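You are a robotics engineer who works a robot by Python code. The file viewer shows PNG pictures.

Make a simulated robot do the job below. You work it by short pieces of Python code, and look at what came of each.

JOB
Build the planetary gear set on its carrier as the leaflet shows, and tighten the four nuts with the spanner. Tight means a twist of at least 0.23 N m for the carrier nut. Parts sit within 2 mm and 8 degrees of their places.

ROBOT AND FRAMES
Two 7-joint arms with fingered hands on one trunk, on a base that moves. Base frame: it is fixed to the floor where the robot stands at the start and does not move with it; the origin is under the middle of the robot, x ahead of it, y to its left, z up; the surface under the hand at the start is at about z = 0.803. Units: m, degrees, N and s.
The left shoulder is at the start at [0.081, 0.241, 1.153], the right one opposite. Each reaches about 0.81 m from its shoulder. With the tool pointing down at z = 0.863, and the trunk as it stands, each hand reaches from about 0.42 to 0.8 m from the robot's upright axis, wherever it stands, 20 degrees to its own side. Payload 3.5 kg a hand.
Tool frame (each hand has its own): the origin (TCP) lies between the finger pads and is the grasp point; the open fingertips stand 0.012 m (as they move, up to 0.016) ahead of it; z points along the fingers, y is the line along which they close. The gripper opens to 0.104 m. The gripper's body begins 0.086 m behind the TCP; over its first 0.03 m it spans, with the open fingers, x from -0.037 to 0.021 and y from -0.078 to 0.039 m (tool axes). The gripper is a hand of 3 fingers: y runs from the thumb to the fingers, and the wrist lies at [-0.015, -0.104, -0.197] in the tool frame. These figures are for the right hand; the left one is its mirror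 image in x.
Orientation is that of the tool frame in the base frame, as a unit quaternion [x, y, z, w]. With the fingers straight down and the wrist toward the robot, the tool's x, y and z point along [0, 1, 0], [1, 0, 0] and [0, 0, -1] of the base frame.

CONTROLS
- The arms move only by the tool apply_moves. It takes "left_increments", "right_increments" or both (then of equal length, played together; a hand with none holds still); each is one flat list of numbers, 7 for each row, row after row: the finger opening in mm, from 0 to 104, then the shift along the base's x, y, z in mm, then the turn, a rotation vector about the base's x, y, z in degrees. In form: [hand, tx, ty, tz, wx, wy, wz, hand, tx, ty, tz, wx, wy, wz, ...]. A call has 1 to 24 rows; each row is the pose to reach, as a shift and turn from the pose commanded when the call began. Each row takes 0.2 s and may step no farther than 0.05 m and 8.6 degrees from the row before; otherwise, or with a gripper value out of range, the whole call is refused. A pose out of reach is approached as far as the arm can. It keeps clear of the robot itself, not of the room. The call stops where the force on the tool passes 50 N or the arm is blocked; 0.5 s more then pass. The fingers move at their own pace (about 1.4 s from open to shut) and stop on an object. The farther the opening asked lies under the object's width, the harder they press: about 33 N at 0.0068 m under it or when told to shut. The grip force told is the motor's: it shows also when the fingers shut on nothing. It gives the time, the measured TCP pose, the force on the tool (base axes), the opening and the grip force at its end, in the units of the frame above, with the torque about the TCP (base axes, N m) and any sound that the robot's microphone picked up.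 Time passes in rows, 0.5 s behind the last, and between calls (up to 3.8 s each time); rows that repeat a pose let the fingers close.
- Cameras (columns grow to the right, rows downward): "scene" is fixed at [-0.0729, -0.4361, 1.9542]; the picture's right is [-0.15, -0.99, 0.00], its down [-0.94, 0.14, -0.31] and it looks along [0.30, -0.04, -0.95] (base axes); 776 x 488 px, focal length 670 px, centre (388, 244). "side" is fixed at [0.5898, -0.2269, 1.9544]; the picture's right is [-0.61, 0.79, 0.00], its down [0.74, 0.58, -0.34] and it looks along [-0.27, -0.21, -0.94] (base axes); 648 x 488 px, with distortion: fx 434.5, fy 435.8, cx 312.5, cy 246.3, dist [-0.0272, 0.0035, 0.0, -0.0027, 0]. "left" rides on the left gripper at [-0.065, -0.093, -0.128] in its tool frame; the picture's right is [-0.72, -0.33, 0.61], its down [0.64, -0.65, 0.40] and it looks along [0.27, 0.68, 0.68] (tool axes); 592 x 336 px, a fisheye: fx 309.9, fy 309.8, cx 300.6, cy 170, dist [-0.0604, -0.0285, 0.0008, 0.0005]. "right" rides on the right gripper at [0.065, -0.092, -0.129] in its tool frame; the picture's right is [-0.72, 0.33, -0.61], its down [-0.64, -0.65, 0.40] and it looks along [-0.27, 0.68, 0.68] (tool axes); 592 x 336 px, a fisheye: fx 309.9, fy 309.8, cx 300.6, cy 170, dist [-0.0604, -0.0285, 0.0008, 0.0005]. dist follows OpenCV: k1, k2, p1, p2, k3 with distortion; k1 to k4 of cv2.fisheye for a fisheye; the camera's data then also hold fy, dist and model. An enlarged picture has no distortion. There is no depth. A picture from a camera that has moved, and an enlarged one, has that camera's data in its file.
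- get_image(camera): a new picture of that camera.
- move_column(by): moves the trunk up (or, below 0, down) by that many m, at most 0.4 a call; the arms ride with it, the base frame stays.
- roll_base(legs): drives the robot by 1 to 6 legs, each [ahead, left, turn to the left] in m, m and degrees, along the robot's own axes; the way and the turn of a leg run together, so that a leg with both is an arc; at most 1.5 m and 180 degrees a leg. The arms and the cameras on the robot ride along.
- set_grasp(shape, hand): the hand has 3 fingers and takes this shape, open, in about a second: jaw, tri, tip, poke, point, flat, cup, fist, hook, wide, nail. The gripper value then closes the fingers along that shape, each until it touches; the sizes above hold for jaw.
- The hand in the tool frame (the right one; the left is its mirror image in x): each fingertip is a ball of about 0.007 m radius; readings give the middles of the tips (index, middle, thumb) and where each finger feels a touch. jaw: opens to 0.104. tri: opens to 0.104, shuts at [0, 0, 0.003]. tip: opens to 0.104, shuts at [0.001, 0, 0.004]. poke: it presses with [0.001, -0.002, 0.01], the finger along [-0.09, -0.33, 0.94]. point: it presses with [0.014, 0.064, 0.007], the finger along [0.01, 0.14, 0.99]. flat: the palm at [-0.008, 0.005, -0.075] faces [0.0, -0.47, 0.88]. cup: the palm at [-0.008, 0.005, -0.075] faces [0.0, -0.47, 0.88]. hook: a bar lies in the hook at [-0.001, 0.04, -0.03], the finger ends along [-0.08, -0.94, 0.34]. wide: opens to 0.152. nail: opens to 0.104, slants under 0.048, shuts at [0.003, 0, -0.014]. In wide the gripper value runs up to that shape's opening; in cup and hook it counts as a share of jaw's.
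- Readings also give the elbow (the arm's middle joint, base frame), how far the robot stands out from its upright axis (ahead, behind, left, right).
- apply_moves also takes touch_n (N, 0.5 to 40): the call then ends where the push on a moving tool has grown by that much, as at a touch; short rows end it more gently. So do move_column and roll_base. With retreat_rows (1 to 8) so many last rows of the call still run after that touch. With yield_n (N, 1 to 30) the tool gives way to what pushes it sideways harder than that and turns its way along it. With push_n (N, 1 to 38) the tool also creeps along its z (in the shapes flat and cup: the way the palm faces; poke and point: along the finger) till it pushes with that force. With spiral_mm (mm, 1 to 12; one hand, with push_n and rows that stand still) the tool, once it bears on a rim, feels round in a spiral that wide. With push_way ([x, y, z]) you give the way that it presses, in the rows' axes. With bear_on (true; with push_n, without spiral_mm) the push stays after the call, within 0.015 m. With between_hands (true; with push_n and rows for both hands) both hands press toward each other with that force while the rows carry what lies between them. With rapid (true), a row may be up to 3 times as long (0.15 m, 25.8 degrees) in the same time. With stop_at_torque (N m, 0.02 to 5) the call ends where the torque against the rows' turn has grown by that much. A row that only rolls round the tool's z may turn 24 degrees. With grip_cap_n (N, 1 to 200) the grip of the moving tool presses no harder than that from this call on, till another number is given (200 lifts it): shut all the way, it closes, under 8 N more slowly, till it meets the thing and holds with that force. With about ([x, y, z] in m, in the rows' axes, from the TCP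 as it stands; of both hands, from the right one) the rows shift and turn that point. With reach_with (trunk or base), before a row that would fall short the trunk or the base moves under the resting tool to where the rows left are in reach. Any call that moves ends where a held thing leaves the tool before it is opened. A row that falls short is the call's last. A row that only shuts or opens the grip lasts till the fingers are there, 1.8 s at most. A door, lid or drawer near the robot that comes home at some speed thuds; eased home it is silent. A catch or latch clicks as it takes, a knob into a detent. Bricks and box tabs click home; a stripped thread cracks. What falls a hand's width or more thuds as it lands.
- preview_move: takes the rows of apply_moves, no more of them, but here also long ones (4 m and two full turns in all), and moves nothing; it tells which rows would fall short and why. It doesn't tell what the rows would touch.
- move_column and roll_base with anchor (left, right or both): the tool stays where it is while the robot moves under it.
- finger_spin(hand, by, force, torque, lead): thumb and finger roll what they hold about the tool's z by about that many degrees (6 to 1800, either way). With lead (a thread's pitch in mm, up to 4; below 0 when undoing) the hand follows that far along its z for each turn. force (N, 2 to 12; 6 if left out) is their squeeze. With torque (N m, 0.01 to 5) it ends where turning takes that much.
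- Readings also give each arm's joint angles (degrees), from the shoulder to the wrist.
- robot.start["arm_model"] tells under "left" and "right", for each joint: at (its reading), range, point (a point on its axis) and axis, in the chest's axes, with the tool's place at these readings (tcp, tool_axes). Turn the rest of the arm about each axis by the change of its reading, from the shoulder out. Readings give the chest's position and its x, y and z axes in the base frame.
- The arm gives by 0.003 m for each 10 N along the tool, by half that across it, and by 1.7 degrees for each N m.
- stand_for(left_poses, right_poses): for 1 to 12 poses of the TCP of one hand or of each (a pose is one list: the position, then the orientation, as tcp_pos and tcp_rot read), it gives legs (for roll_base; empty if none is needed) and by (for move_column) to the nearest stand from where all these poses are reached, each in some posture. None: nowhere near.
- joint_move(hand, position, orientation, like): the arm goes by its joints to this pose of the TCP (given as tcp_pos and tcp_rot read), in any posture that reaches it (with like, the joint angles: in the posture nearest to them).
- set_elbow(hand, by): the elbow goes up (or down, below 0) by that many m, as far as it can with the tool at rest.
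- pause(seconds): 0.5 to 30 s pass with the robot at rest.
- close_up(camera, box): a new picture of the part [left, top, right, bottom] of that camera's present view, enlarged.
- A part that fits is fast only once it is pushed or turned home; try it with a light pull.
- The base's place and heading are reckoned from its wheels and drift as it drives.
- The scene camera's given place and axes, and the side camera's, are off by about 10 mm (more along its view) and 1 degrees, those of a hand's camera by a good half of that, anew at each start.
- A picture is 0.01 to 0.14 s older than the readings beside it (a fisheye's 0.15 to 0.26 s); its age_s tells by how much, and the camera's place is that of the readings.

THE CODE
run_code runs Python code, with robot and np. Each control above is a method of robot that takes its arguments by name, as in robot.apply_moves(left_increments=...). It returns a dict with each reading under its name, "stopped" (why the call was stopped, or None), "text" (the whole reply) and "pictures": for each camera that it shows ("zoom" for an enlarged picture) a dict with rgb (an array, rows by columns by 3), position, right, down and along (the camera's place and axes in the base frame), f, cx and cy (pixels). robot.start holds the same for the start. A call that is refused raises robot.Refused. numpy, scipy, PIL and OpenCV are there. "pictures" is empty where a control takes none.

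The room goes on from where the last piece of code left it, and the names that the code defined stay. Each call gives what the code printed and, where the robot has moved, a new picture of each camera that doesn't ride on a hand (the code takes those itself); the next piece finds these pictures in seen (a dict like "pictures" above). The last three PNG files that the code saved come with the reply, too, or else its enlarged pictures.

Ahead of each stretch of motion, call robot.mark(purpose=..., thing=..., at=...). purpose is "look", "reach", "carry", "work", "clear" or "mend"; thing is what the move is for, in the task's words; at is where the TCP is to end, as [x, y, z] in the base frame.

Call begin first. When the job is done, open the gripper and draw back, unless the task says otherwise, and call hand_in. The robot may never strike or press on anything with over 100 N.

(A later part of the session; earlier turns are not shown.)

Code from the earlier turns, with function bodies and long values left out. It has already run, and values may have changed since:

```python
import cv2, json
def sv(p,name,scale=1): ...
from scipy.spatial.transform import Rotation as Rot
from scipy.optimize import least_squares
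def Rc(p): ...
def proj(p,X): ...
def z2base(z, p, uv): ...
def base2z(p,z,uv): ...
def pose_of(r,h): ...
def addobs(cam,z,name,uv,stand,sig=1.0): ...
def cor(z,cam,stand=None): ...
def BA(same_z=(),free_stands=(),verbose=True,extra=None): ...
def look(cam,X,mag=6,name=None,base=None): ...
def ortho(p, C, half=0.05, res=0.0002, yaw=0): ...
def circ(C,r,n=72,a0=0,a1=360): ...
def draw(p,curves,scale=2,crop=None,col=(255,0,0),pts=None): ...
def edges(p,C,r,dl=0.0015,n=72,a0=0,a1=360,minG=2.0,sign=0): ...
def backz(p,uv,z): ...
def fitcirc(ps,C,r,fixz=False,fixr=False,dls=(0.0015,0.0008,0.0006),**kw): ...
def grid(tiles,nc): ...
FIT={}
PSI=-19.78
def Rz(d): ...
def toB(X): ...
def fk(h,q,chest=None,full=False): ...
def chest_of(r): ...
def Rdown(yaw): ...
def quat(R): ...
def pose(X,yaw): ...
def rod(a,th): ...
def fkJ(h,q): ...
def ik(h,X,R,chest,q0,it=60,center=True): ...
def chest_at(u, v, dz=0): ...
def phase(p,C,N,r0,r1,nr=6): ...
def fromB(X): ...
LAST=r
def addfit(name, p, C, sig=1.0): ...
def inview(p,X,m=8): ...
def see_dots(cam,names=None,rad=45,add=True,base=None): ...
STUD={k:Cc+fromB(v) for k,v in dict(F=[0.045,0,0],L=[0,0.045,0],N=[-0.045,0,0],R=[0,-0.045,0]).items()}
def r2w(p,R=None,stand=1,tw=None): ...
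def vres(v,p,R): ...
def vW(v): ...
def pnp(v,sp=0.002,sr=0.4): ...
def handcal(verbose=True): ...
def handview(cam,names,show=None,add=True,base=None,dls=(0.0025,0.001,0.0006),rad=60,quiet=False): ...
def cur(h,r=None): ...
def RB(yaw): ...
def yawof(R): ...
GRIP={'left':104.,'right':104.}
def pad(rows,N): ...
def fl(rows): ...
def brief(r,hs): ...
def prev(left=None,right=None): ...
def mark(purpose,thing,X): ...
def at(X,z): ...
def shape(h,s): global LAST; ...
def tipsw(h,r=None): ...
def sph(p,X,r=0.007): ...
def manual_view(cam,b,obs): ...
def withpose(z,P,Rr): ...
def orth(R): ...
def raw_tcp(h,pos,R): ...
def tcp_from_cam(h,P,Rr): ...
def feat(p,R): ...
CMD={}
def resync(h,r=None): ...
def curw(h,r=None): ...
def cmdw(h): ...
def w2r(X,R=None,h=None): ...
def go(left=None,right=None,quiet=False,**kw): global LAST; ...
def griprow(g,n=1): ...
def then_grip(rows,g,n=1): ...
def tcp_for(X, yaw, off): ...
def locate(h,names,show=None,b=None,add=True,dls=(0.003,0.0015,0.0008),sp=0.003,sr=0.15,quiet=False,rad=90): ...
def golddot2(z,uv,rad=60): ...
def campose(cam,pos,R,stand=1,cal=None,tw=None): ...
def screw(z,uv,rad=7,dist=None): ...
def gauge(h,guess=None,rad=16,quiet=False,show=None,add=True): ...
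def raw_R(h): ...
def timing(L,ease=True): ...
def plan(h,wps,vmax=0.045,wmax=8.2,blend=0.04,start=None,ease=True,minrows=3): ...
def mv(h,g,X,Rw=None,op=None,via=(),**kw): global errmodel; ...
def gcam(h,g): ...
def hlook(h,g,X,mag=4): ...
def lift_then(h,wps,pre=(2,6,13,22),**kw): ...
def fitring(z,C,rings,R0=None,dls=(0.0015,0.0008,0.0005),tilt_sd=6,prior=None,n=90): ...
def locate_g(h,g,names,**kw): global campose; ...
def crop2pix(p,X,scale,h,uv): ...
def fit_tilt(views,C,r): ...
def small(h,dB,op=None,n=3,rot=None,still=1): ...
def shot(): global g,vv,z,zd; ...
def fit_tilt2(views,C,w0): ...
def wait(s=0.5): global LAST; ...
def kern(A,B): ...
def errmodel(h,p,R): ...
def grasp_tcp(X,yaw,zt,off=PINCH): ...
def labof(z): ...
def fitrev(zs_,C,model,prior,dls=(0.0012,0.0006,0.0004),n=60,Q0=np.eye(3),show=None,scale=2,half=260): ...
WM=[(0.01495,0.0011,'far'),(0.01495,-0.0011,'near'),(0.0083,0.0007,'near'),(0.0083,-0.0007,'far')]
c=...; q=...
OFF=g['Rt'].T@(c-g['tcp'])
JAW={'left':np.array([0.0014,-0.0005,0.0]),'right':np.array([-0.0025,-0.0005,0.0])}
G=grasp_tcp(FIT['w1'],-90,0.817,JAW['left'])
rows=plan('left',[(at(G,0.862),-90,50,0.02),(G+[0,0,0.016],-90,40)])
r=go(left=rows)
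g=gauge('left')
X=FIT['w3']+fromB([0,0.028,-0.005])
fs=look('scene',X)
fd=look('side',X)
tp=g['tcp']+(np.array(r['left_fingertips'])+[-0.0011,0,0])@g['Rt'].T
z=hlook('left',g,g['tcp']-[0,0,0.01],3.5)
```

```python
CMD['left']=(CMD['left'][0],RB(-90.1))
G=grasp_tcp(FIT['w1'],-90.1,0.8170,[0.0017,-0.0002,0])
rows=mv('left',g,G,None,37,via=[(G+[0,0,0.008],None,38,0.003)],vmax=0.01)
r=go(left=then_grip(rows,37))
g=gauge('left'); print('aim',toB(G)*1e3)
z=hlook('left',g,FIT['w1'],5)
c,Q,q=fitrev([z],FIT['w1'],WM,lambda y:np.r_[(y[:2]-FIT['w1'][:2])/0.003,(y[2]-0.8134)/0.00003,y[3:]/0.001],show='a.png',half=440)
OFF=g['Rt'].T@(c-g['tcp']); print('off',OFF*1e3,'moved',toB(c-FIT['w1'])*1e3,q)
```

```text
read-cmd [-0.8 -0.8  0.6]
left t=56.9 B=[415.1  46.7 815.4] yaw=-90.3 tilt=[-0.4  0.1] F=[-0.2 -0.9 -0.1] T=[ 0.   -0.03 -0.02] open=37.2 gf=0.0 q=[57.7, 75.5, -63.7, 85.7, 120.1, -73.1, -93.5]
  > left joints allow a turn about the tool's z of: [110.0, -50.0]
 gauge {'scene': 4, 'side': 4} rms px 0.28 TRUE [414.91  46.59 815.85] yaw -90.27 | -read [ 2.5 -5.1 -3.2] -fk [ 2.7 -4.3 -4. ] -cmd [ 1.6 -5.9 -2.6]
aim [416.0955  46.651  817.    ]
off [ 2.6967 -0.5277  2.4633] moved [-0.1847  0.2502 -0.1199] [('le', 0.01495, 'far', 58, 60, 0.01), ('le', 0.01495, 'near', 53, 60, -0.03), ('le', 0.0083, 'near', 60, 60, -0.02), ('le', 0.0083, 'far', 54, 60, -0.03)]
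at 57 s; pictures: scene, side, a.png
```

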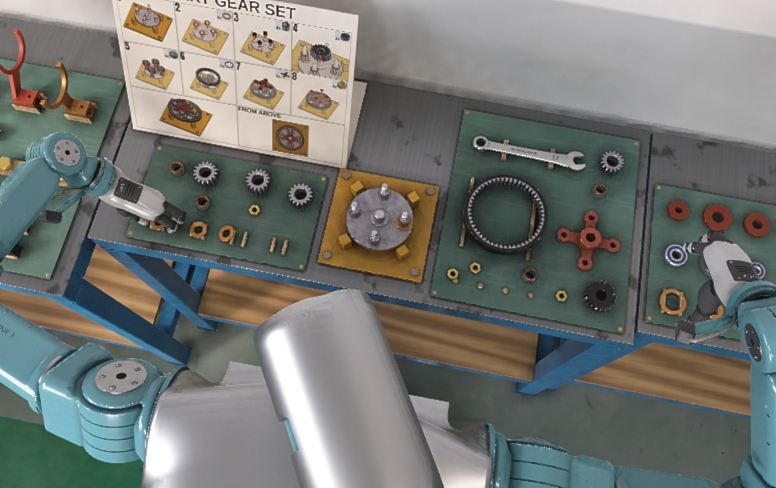

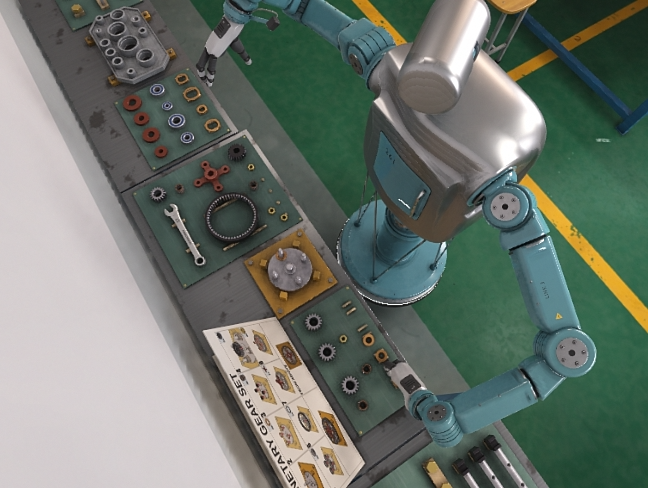

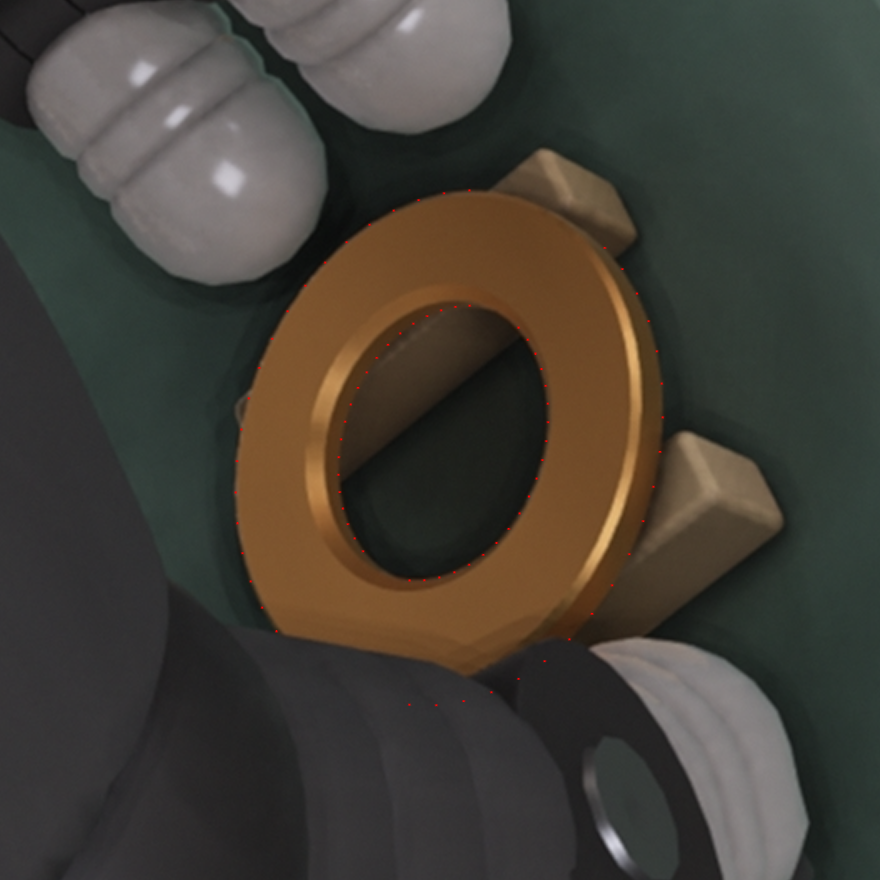

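```python
rows=small('left',[1.0,0.1,1.2],37,n=2)
r=go(left=then_grip(rows,0),grip_cap_n=4); print(r['left_fingertips'])
g=gauge('left')
z=hlook('left',g,FIT['w1'],5)
c,Q,q=fitrev([z],FIT['w1'],WM,lambda y:np.r_[(y[:2]-FIT['w1'][:2])/0.003,(y[2]-0.8134)/0.0005,y[3:]/0.05],show='a.png',half=440,dls=(0.002,0.001,0.0005))
OFF=g['Rt'].T@(c-g['tcp']); print('off',OFF*1e3,'moved',toB(c-FIT['w1'])*1e3,toB(Q[:,2]),q)
zs=look('scene',FIT['w1']); sv(draw(zs,[],3,(FIT['w1'],400)),'b.png')
```

```text
read-cmd [-2.  -1.9  1.2]
left t=58.8 B=[414.9  45.8 817.2] yaw=-90.3 tilt=[-0.4  0.1] F=[ 0.6 -0.4  0.5] T=[ 0.01 -0.01  0.  ] open=21.5 gf=4.1 q=[57.9, 75.5, -63.6, 85.7, 120.0, -73.3, -93.3]
  > left_touch: [[-0.0034, 0.01, 0.0062], [0.0104, 0.014, 0.005], [0.0011, -0.0136, 0.0048]]
  > left joints allow a turn about the tool's z of: [110.0, -50.0]
[[-0.0063, 0.0148, 0.0041], [0.0105, 0.02, 0.0042], [-0.0004, -0.0199, 0.0026]]
 gauge {'scene': 4, 'side': 4} rms px 0.13 TRUE [415.89  46.41 817.39] yaw -90.25 | -read [ 3.6 -4.3 -3.5] -fk [ 2.9 -4.7 -4.2] -cmd [ 1.6 -6.2 -2.3]
off [0.2828 0.009  3.3955] moved [-1.6204 -0.4584  0.4884] [-0.2313 -0.0437  0.9719] [('le', 0.01495, 'far', 41, 60, -0.0), ('le', 0.01495, 'near', 39, 60, 0.02), ('le', 0.0083, 'near', 41, 59, 0.05), ('le', 0.0083, 'far', 39, 59, 0.02)]
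at 59 s; pictures: scene, side, a.png, b.png
```

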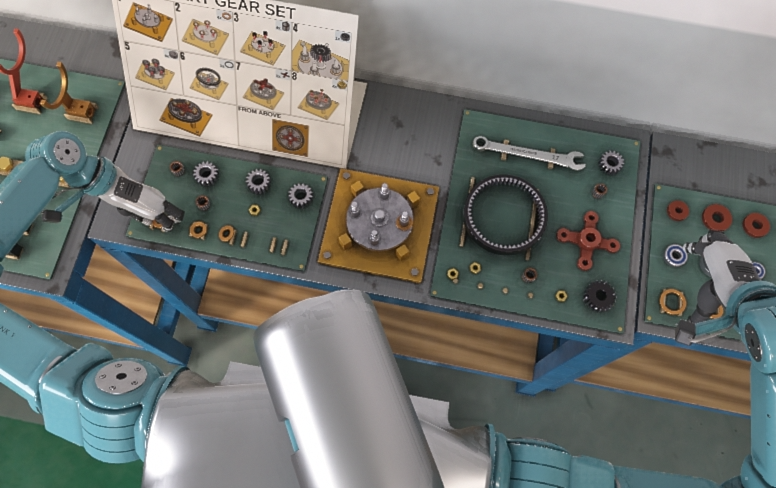

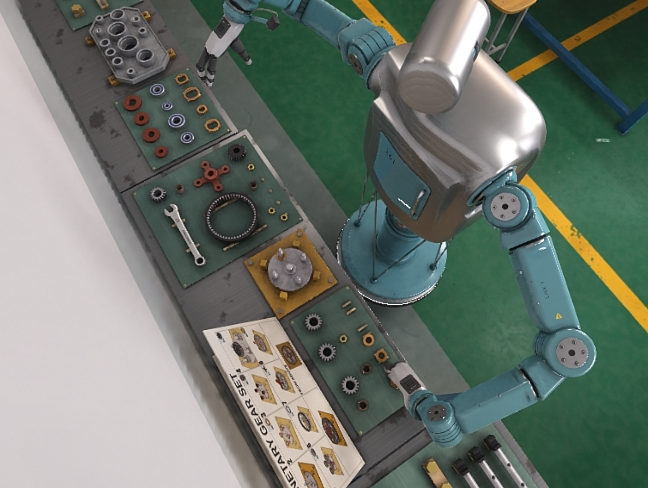

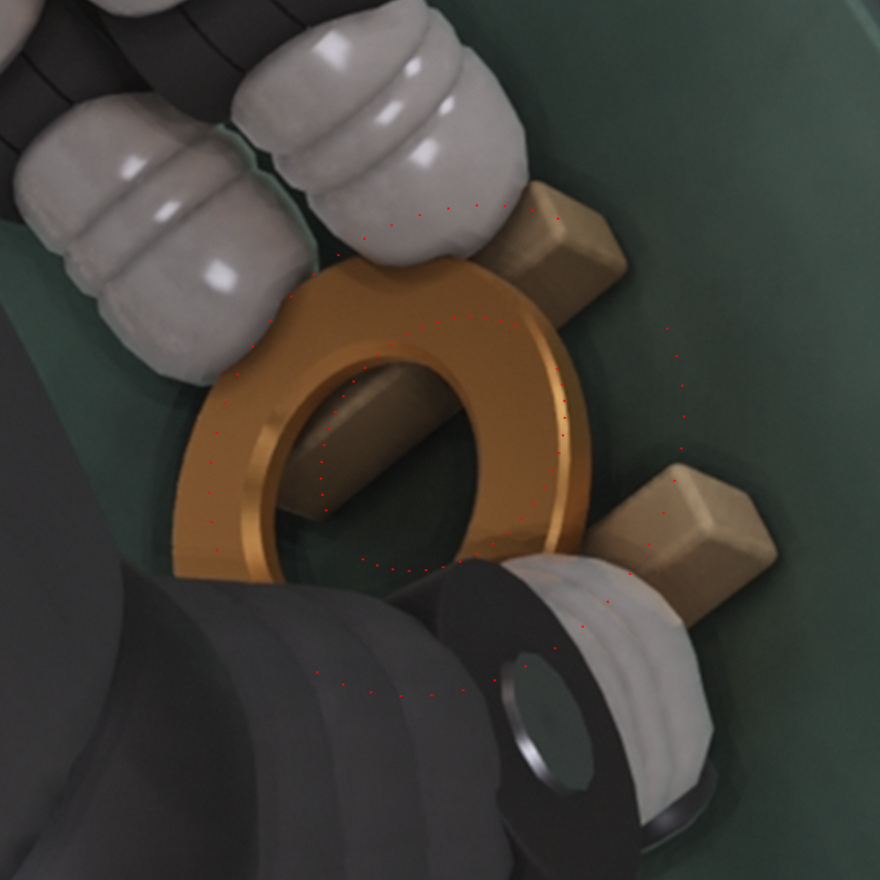

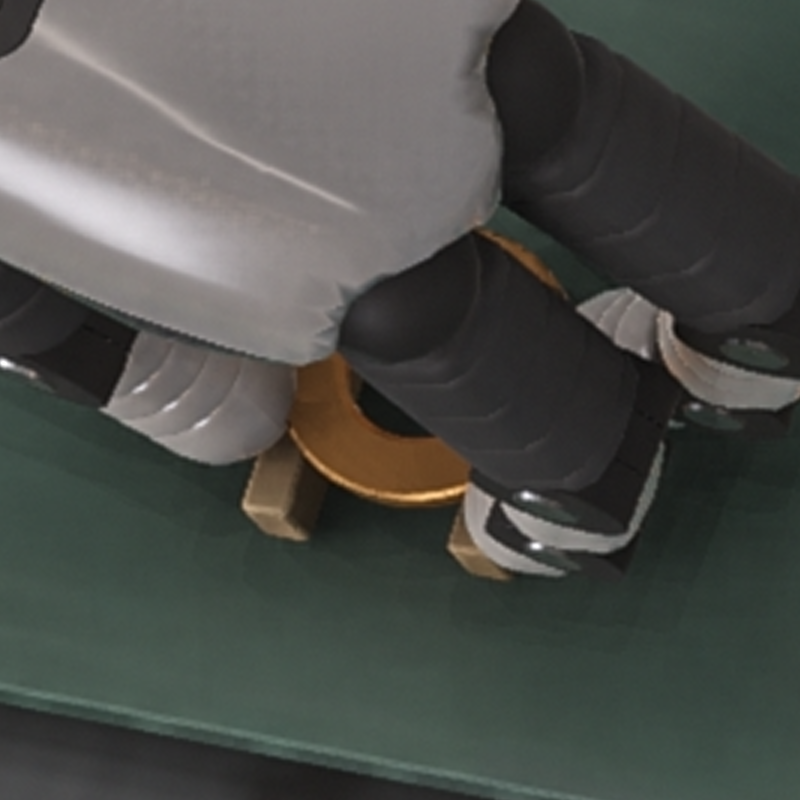

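```python
print(LAST['text'].split('left_touch')[1][:120])
c0=g['tcp']+g['Rt']@np.array([0.007,0,0.004])
zs=look('scene',c0); z=hlook('left',g,c0,4.5)
c,Q,q=fitrev([z,zs],c0,WM,lambda y:np.r_[(y[:2]-c0[:2])/0.003,(y[2]-0.8134)/0.001,y[3:]/0.05],dls=(0.002,0.001,0.0005))
OFF=g['Rt'].T@(c-g['tcp']); print('off',OFF*1e3,'moved',toB(c-FIT['w1'])*1e3,toB(Q[:,2]),q)
tp=g['tcp']+(np.array(LAST['left_fingertips'])+[-0.0007,0,0])@g['Rt'].T
def box(c0,c1):
    P=[]
    for t in np.linspace(0,1,15):
        for a,b in[((0,0),(1,0)),((1,0),(1,1)),((1,1),(0,1)),((0,1),(0,0))]:
            s=np.array(a)*(1-t)+np.array(b)*t; P.append([c0[0]+s[0]*(c1[0]-c0[0]),c0[1]+s[1]*(c1[1]-c0[1]),c0[2]])
    return np.array(P)
st=[at(FIT['w1'],0)+box([-0.014,s_*0.0084,0.812],[0.014,s_*0.0134,0.812])@Rz(PSI).T for s_ in(1,-1)]
cv_=lambda p:[sph(p,t,0.0065) for t in tp]+[circ([0,0,0.0012],0.0149,36)@Q.T+c]+st
sv(draw(z,cv_(z),1.6),'a.png'); sv(draw(zs,cv_(zs),4,(c,450)),'b.png')
```

```text
: [[-0.0034, 0.01, 0.0062], [0.0104, 0.014, 0.005], [0.0011, -0.0136, 0.0048]]
left_joint angles: [57.9, 75.5, -63.6, 85
off [6.4746 0.9445 4.604 ] moved [ 4.5671 -1.4256 -0.7174] [-0.0038 -0.0042  1.    ] [('le', 0.01495, 'far', 49, 60, 0.02), ('le', 0.01495, 'near', 46, 60, 0.02), ('le', 0.0083, 'near', 49, 60, -0.03), ('le', 0.0083, 'far', 55, 60, -0.01), ('sc', 0.01495, 'far', 30, 39, -0.02), ('sc', 0.01495, 'near', 23, 50, -0.03), ('sc', 0.0083, 'near', 26, 34, 0.03), ('sc', 0.0083, 'far', 30, 44, 0.01)]
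at 59 s; pictures: a.png, b.png
```

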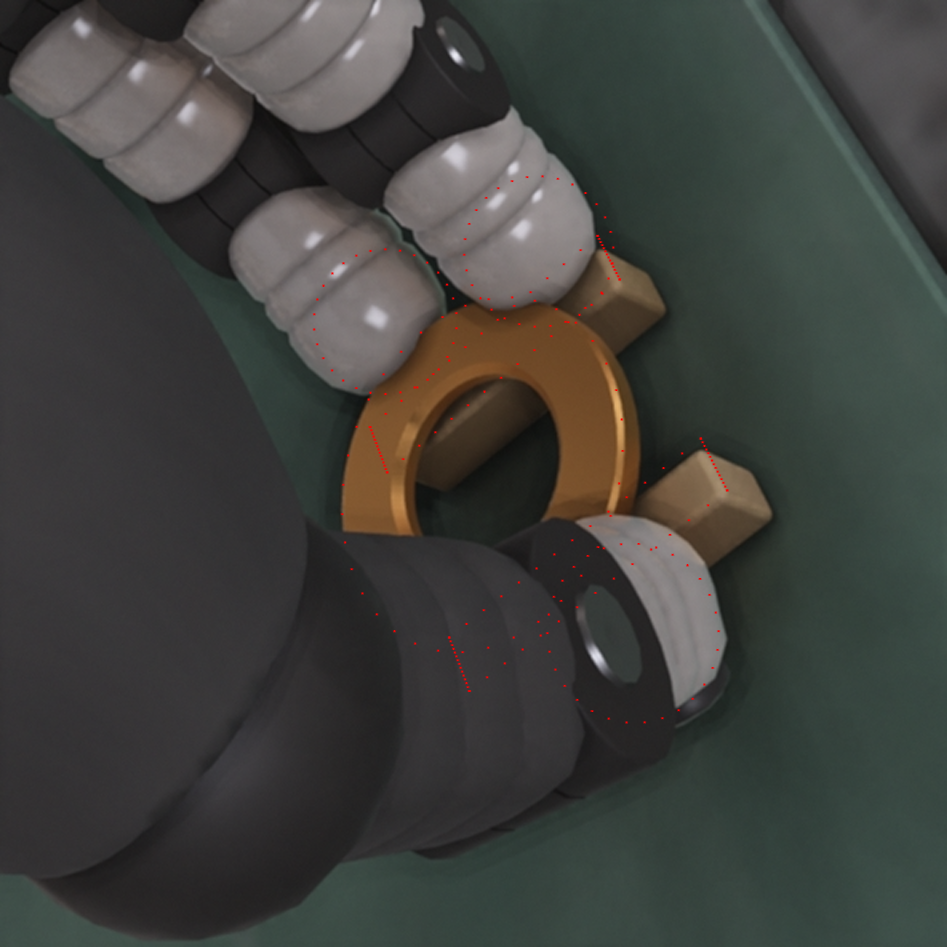

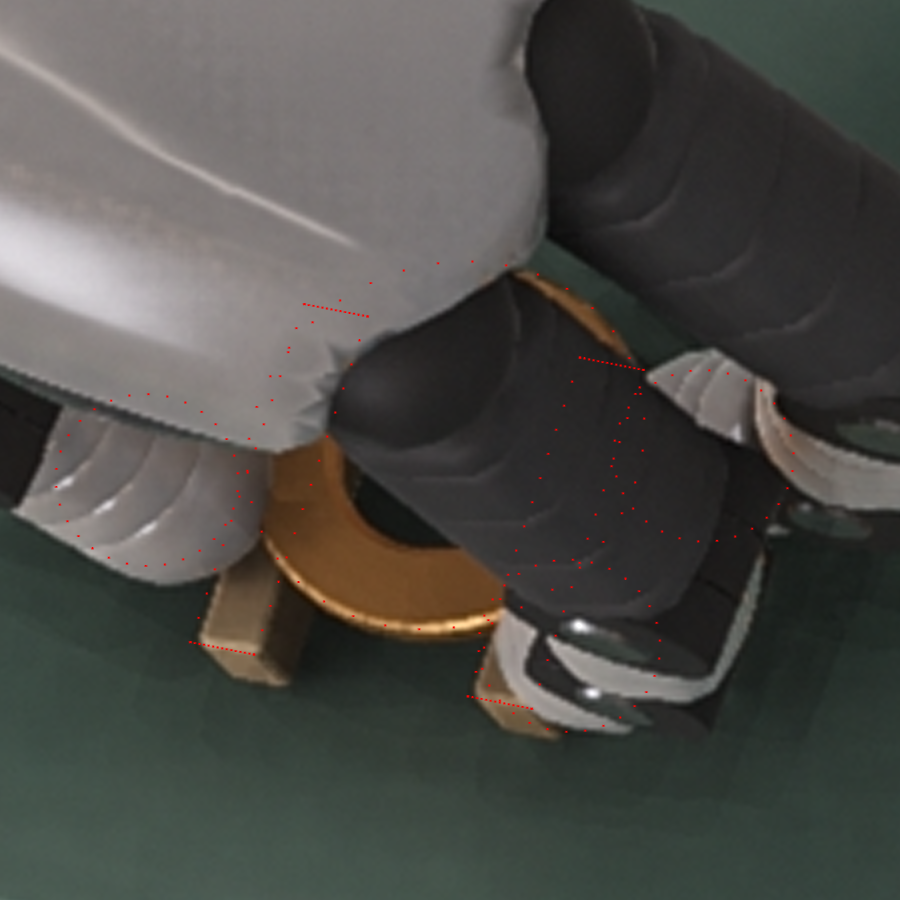

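```python
mark('mend','washer',g['tcp']+fromB([0.0057,0,0]))
r=go(left=griprow(38)); print(r['left_fingertips'])
g=gauge('left')
def fit_washer(h,g,c0,cams=('scene',),zsd=0.001,tilt=0.05,Q0=np.eye(3),show='a.png',dls=(0.002,0.001,0.0005),zh=None):
    vs=[zh if zh is not None else hlook(h,g,c0,5)]+[look(cm,c0) for cm in cams]
    c,Q,q=fitrev(vs,c0,WM,lambda y:np.r_[(y[:2]-c0[:2])/0.003,(y[2]-c0[2])/zsd,y[3:]/tilt],dls=dls,Q0=Q0,show=show,half=300,scale=1.5)
    print(' washer B',np.round(toB(c)*1e3,2),'axis',np.round(toB(Q[:,2]),3),'off',np.round(g['Rt'].T@(c-g['tcp'])*1e3,2)); print('  ',q)
    return c,Q
c,Q=fit_washer('left',g,c)
```

```text
read-cmd [-2.1 -1.7  0.8]
left t=60.2 B=[415.   46.1 816.8] yaw=-90.3 tilt=[-0.4  0.1] F=[ 0.5 -0.6  0.4] T=[-0.   -0.02  0.  ] open=35.9 gf=0.2 q=[57.9, 75.5, -63.6, 85.6, 120.0, -73.3, -93.3]
  > left joints allow a turn about the tool's z of: [110.0, -50.0]
[[-0.0062, 0.0258, 0.0039], [0.0124, 0.028, 0.0041], [0.0001, -0.0266, 0.0041]]
 gauge {'scene': 4, 'side': 4} rms px 0.15 TRUE [415.86  46.39 817.08] yaw -90.23 | -read [ 3.7 -4.5 -3.4] -fk [ 2.7 -5.4 -4.2] -cmd [ 1.6 -6.2 -2.6]
 washer B [422.51  45.58 812.79] axis [-0.001 -0.001  1.   ] off [6.65 0.76 4.29]
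   [('le', 0.01495, 'far', 59, 60, 0.02), ('le', 0.01495, 'near', 48, 59, -0.01), ('le', 0.0083, 'near', 60, 60, -0.02), ('le', 0.0083, 'far', 60, 60, -0.03), ('sc', 0.01495, 'far', 30, 40, -0.0), ('sc', 0.01495, 'near', 25, 42, -0.0), ('sc', 0.0083, 'near', 34, 42, 0.09), ('sc', 0.0083, 'far', 33, 42, -0.01)]
at 60 s; pictures: scene, side, a.png
```

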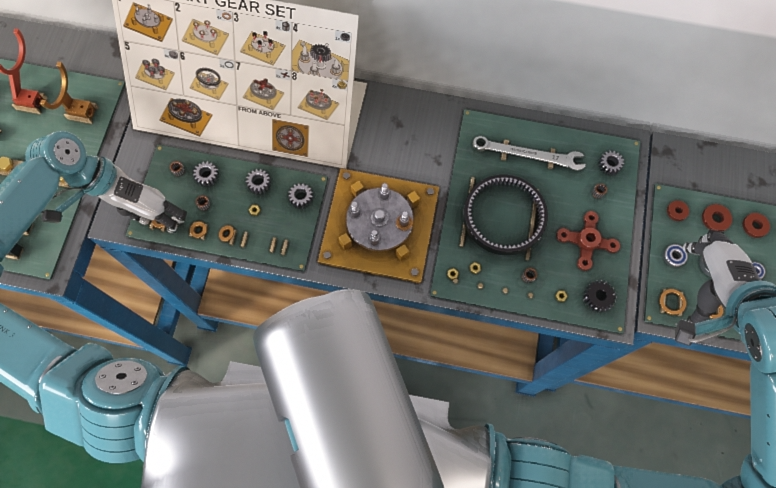

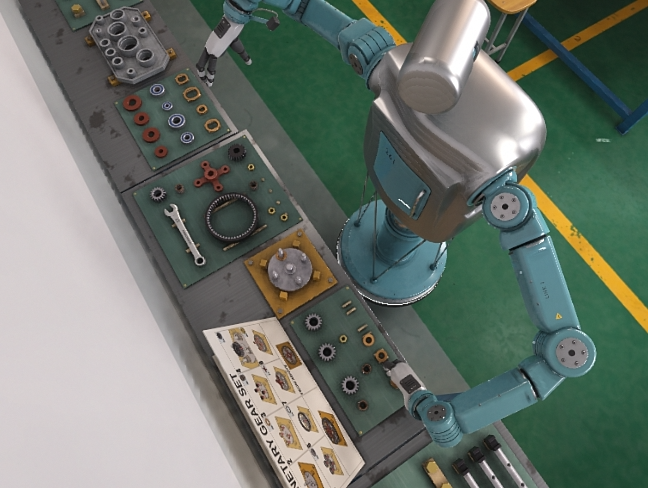

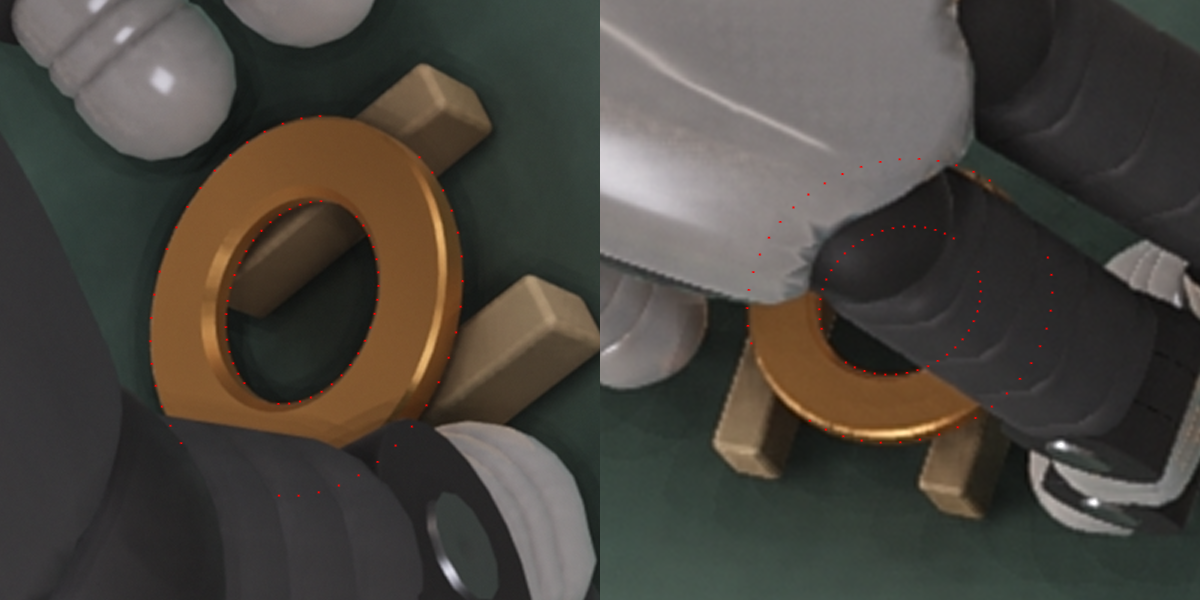

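```python
G=grasp_tcp(c,-90.2,0.8171,[0.0006,-0.0003,0])
d=toB(G-g['tcp'])*1e3; print(d)
rows=small('left',d,36,n=3)
r=go(left=then_grip(rows,0),grip_cap_n=1.5); print(r['left_fingertips'])
g=gauge('left')
c,Q=fit_washer('left',g,c,dls=(0.003,0.002,0.001,0.0005))
```

```text
[ 6.0452 -1.1058  0.0212]
  read-cmd [-0.3 -2.4  2.6]
left t=62.1 B=[422.9  44.4 818.6] yaw=-90.3 tilt=[-0.4  0.1] F=[-0.3  0.8  0.6] T=[-0.01 -0.    0.02] open=23.0 gf=1.5 q=[58.6, 74.2, -63.4, 84.3, 119.4, -74.1, -93.0]
  > left_touch: [[-0.0058, 0.0126, 0.0049], [0.0071, 0.0125, 0.0055], [-0.0001, -0.0163, 0.0046]]
  > left joints allow a turn about the tool's z of: [110.0, -60.0]
[[-0.0058, 0.0182, 0.004], [0.0103, 0.0185, 0.0038], [-0.0002, -0.0225, 0.003]]
 gauge {'scene': 4, 'side': 4} rms px 0.14 TRUE [422.45  45.22 817.95] yaw -90.24 | -read [ 2.4 -3.9 -4.4] -fk [ 2.9 -5.  -3.9] -cmd [ 2.1 -6.3 -1.8]
 washer B [422.73  45.84 812.09] axis [-0.006  0.008  1.   ] off [ 0.28 -0.64  5.86]
   [('le', 0.01495, 'far', 50, 60, 0.04), ('le', 0.01495, 'near', 53, 60, 0.01), ('le', 0.0083, 'near', 60, 60, -0.02), ('le', 0.0083, 'far', 55, 60, -0.02), ('sc', 0.01495, 'far', 31, 49, -0.0), ('sc', 0.01495, 'near', 27, 48, -0.08), ('sc', 0.0083, 'near', 37, 53, 0.08), ('sc', 0.0083, 'far', 43, 57, 0.03)]
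at 62 s; pictures: scene, side, a.png
```

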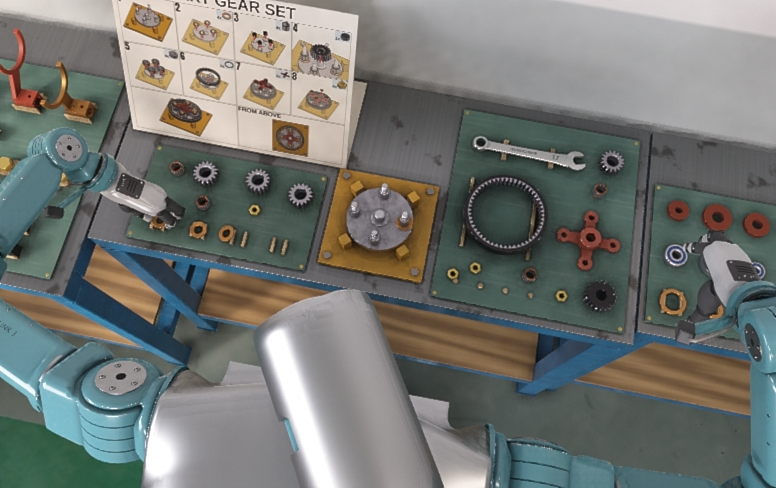

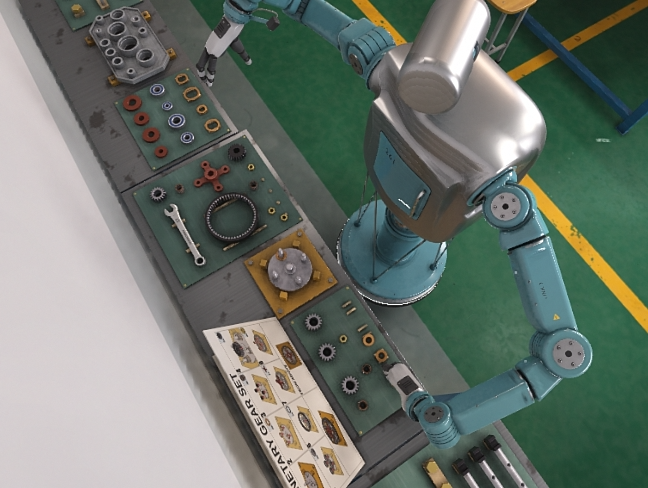

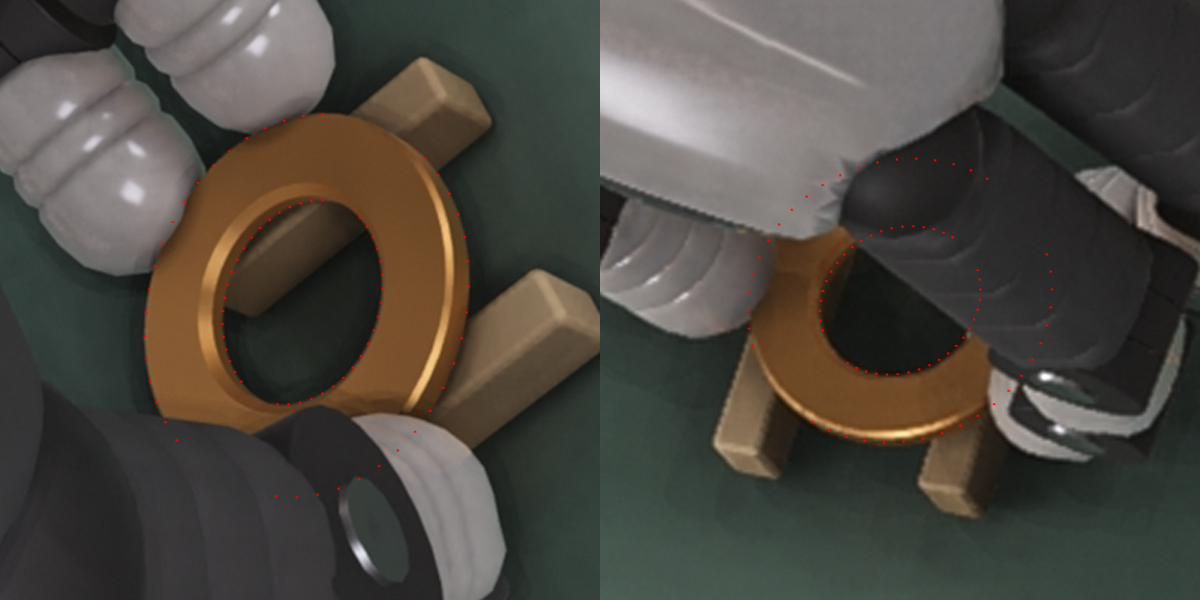

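```python
OFF=np.array([0.0003,-0.0006,0.0053])
def mvl(h,g,X,Rw=None,op=None,via=(),pre=(1.5,5,12,22),**kw):
    p,R=CMD[h]; up=np.array([0,0,pre[-1]/1000])
    rows=mv(h,g,X,Rw,op,via=via,start=(p+up,R),**kw); rows[:,3]+=pre[-1]
    return np.vstack([[[GRIP[h],0,0,z_,0,0,0] for z_ in pre],rows])
Hh=tcp_for(at(STUD['F'],0.888),-90.2,OFF)
mark('carry','washer',tcp_for(at(STUD['F'],0.845),-90.2,OFF))
p0=g['tcp']
rows=lift_then('left',[(at(p0+fromB([0,-0.03,0]),0.90),None,0),(at(Hh+fromB([-0.01,0.05,0]),0.908),None,0,0.03),(Hh,None,0)],pre=(1.5,5,12,22)); print(len(rows))
r=go(left=then_grip(rows,0)); print(r['left_fingertips'])
g=gauge('left')
c,Q=fit_washer('left',g,g['tcp']+g['Rt']@OFF,zsd=0.002)
```

```text
17
  (resync)
  read-cmd [-120.9  394.5  -65.5]
left t=63.4 B=[422.8  46.3 827.8] yaw=-90.3 tilt=[-0.4  0.1] F=[ 0.2  0.5 -0.4] T=[ 0.03 -0.01  0.  ] open=15.1 gf=0.0 q=[59.2, 74.7, -62.6, 84.9, 119.4, -75.3, -92.0]
  > left joints allow a turn about the tool's z of: [110.0, -60.0]
  > stopped in row 5 (left hand): the held thing left the tool; the commanded pose is now the measured one
  STOPPED stopped in row 5 (left hand): the held thing left the tool; the commanded pose is now the measured one
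[[-0.0055, 0.0118, 0.0038], [0.0113, 0.0118, 0.0034], [0.0001, -0.0164, 0.0023]]
 gauge {'scene': 4, 'side': 4} rms px 0.13 TRUE [423.16  45.41 828.09] yaw -90.3 | -read [ 3.2 -5.6 -3.5] -fk [ 3.3 -5.5 -3.5] -cmd [ 3.3 -5.6 -3.5]
 washer B [423.5   45.16 822.58] axis [0.084 0.001 0.996] off [0.35 0.22 5.52]
   [('le', 0.01495, 'far', 37, 58, 0.01), ('le', 0.01495, 'near', 31, 60, -0.04), ('le', 0.0083, 'near', 37, 60, 0.06), ('le', 0.0083, 'far', 38, 60, 0.02), ('sc', 0.01495, 'far', 32, 51, -0.0), ('sc', 0.01495, 'near', 36, 60, -0.03), ('sc', 0.0083, 'near', 29, 51, -0.0), ('sc', 0.0083, 'far', 50, 55, 0.01)]
at 64 s; pictures: scene, side, a.png
```

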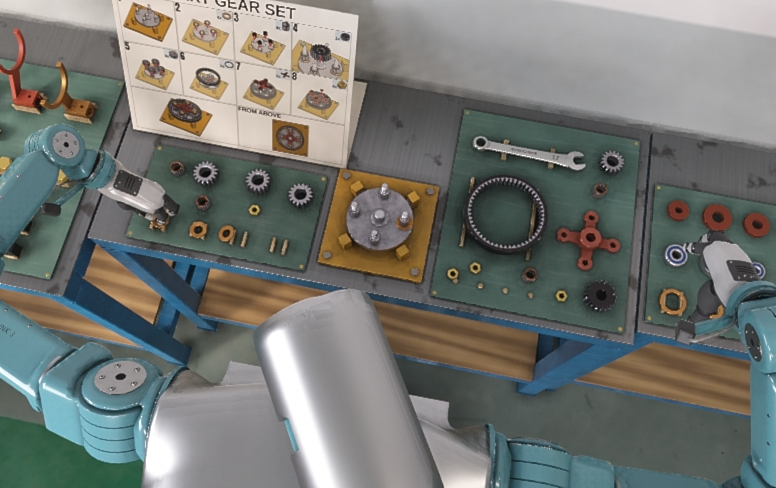

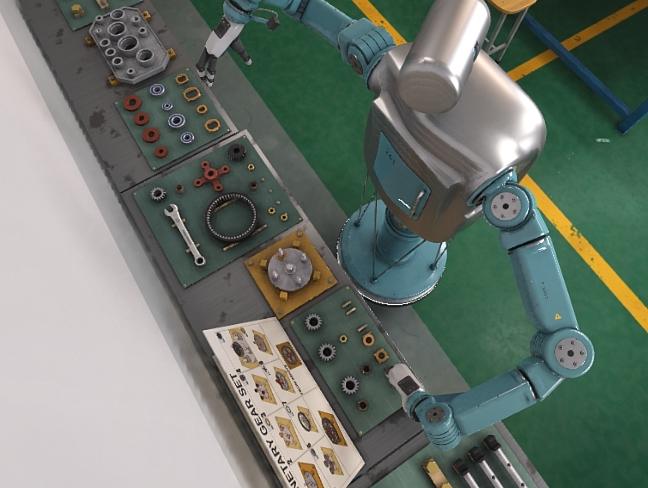

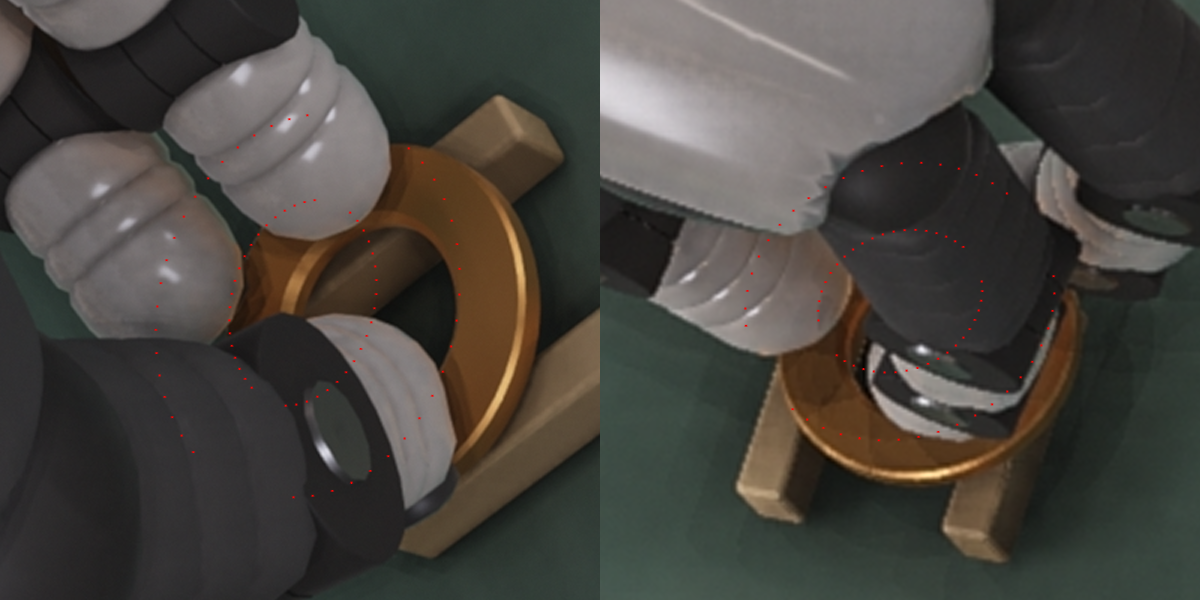

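```python
CMD['left']=(CMD['left'][0],RB(-90.2))
c0=at(fromB([0.4226,0.0457,0]),0.8128)
c,Q=fit_washer('left',g,c0,zsd=0.0002,tilt=0.01,show=None)
G=grasp_tcp(c,-90.2,0.8150,[0.0005,-0.0006,0])
mark('mend','washer',G)
d=toB(G-g['tcp'])*1e3; print(d)
rows=np.vstack([[[37,0,0,0,0,0,0]],small('left',d,37,n=4)])
r=go(left=rows); print(r['left_fingertips'])
g=gauge('left')
c,Q=fit_washer('left',g,c)
```

```text
washer B [422.88  45.43 813.23] axis [0.007 0.02  1.   ] off [-0.26 -0.1  14.86]
   [('le', 0.01495, 'far', 40, 60, -0.01), ('le', 0.01495, 'near', 36, 59, 0.03), ('le', 0.0083, 'near', 42, 60, 0.04), ('le', 0.0083, 'far', 47, 58, 0.02), ('sc', 0.01495, 'far', 32, 50, 0.02), ('sc', 0.01495, 'near', 54, 60, -0.06), ('sc', 0.0083, 'near', 34, 54, -0.05), ('sc', 0.0083, 'far', 25, 36, -0.04)]
[ -0.7804  -0.5876 -13.0925]
  read-cmd [ 0.7 -1.8  1.4]
left t=65.8 B=[422.7  43.7 816.1] yaw=-90.3 tilt=[-0.4  0.1] F=[-0.3 -0.7 -0.3] T=[-0.02 -0.02  0.  ] open=35.3 gf=0.0 q=[57.9, 74.0, -62.9, 84.2, 119.2, -74.0, -93.0]
  > left joints allow a turn about the tool's z of: [110.0, -60.0]
[[-0.0067, 0.0251, 0.004], [0.0107, 0.0257, 0.0034], [0.0005, -0.0269, 0.0034]]
 gauge {'scene': 4, 'side': 4} rms px 0.16 TRUE [422.21  44.78 815.83] yaw -90.28 | -read [ 2.4 -3.8 -4.1] -fk [ 3.1 -5.  -3.4] -cmd [ 3.1 -5.6 -2.7]
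 washer B [422.74  45.21 812.98] axis [-0.037  0.062  0.997] off [ 0.53 -0.45  2.85]
   [('le', 0.01495, 'far', 18, 59, -0.11), ('le', 0.01495, 'near', 52, 60, -0.03), ('le', 0.0083, 'near', 60, 60, 0.04), ('le', 0.0083, 'far', 52, 60, 0.04), ('sc', 0.01495, 'far', 37, 55, -0.03), ('sc', 0.01495, 'near', 21, 51, -0.04), ('sc', 0.0083, 'near', 34, 51, 0.04), ('sc', 0.0083, 'far', 38, 53, 0.09)]
at 66 s; pictures: scene, side, a.png
```

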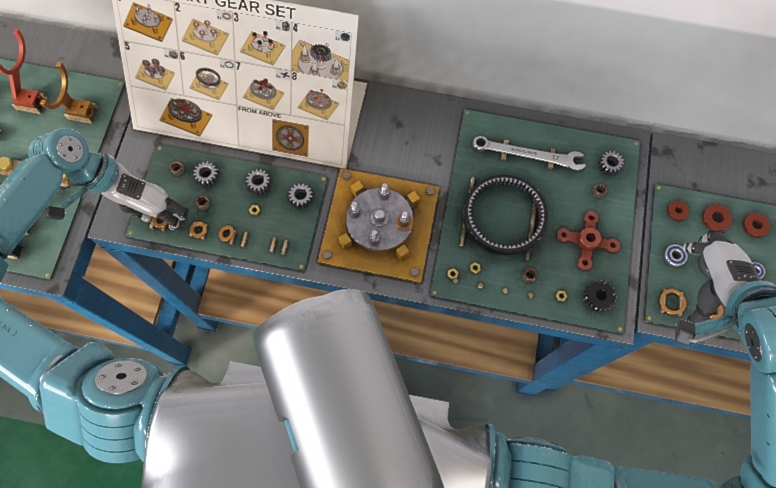

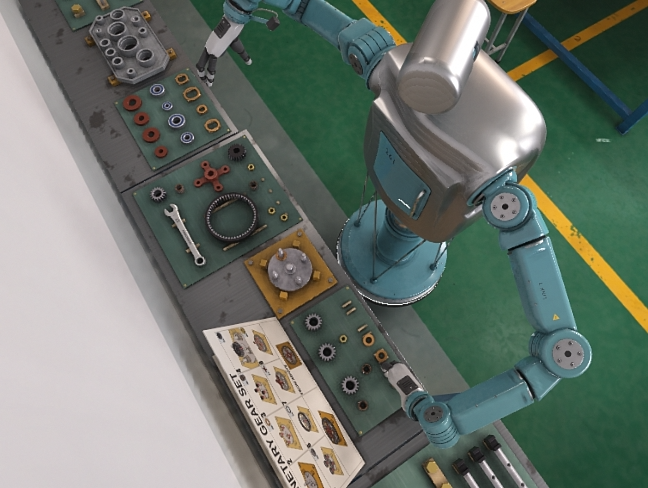

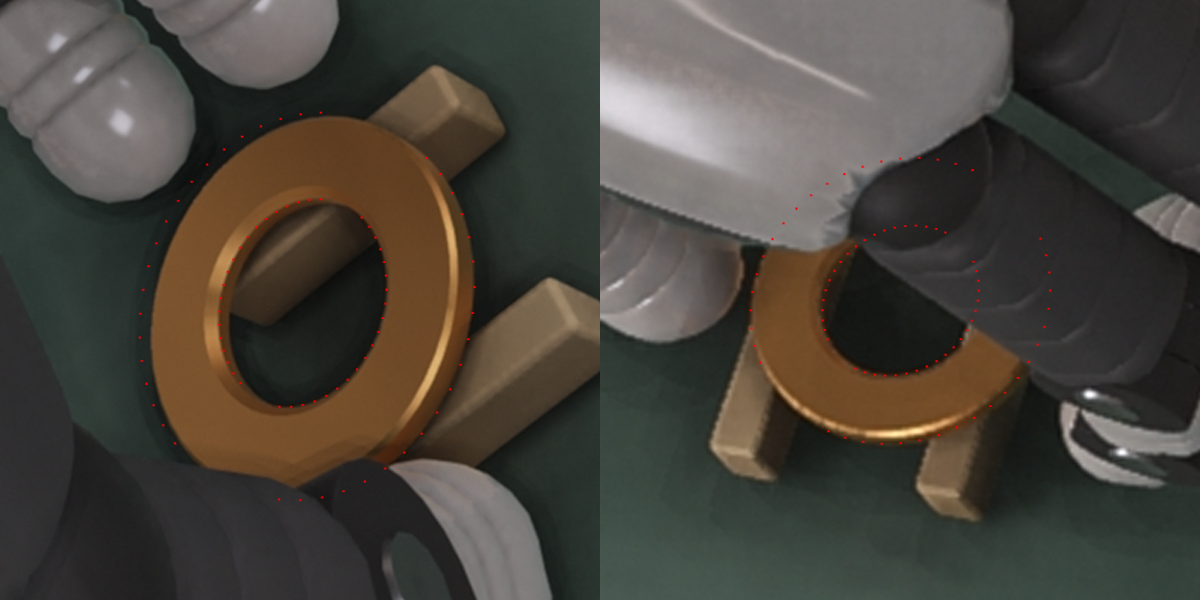

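```python
rows=small('left',[0.1,0.2,-1.0],37,n=2)
r=go(left=then_grip(rows,0),grip_cap_n=2); print(r['left_fingertips'])
g=gauge('left')
c,Q=fit_washer('left',g,c0,tilt=0.02,dls=(0.002,0.0012,0.0008,0.0005))
```

```text
read-cmd [ 0.8 -1.   1.4]
left t=67.1 B=[422.9  44.8 815.1] yaw=-90.3 tilt=[-0.5 -0.1] F=[0.2 0.2 2.4] T=[-0.01  0.04  0.02] open=24.6 gf=0.0 q=[57.9, 73.9, -62.9, 84.1, 119.2, -73.9, -93.1]
  > left_touch: [[-0.0071, 0.0152, 0.0101], -, [0.0, -0.0185, 0.0028]]
  > left joints allow a turn about the tool's z of: [110.0, -60.0]
[[-0.0056, 0.0166, 0.0053], [0.0113, 0.0175, 0.0038], [-0.0003, -0.0245, 0.0026]]
 gauge {'scene': 4, 'side': 4} rms px 0.22 TRUE [422.55  44.49 815.25] yaw -90.28 | -read [ 2.5 -5.1 -3.6] -fk [ 2.8 -4.7 -3.8] -cmd [ 3.3 -6.1 -2.2]
 washer B [422.9   45.19 813.46] axis [ 0.007 -0.002  1.   ] off [ 0.35 -0.71  1.79]
   [('le', 0.01495, 'far', 57, 60, 0.02), ('le', 0.01495, 'near', 45, 60, 0.02), ('le', 0.0083, 'near', 60, 60, -0.02), ('le', 0.0083, 'far', 60, 60, -0.03), ('sc', 0.01495, 'far', 35, 51, -0.01), ('sc', 0.01495, 'near', 26, 49, -0.1), ('sc', 0.0083, 'near', 46, 52, 0.01), ('sc', 0.0083, 'far', 41, 52, 0.06)]
at 67 s; pictures: scene, side, a.png
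```

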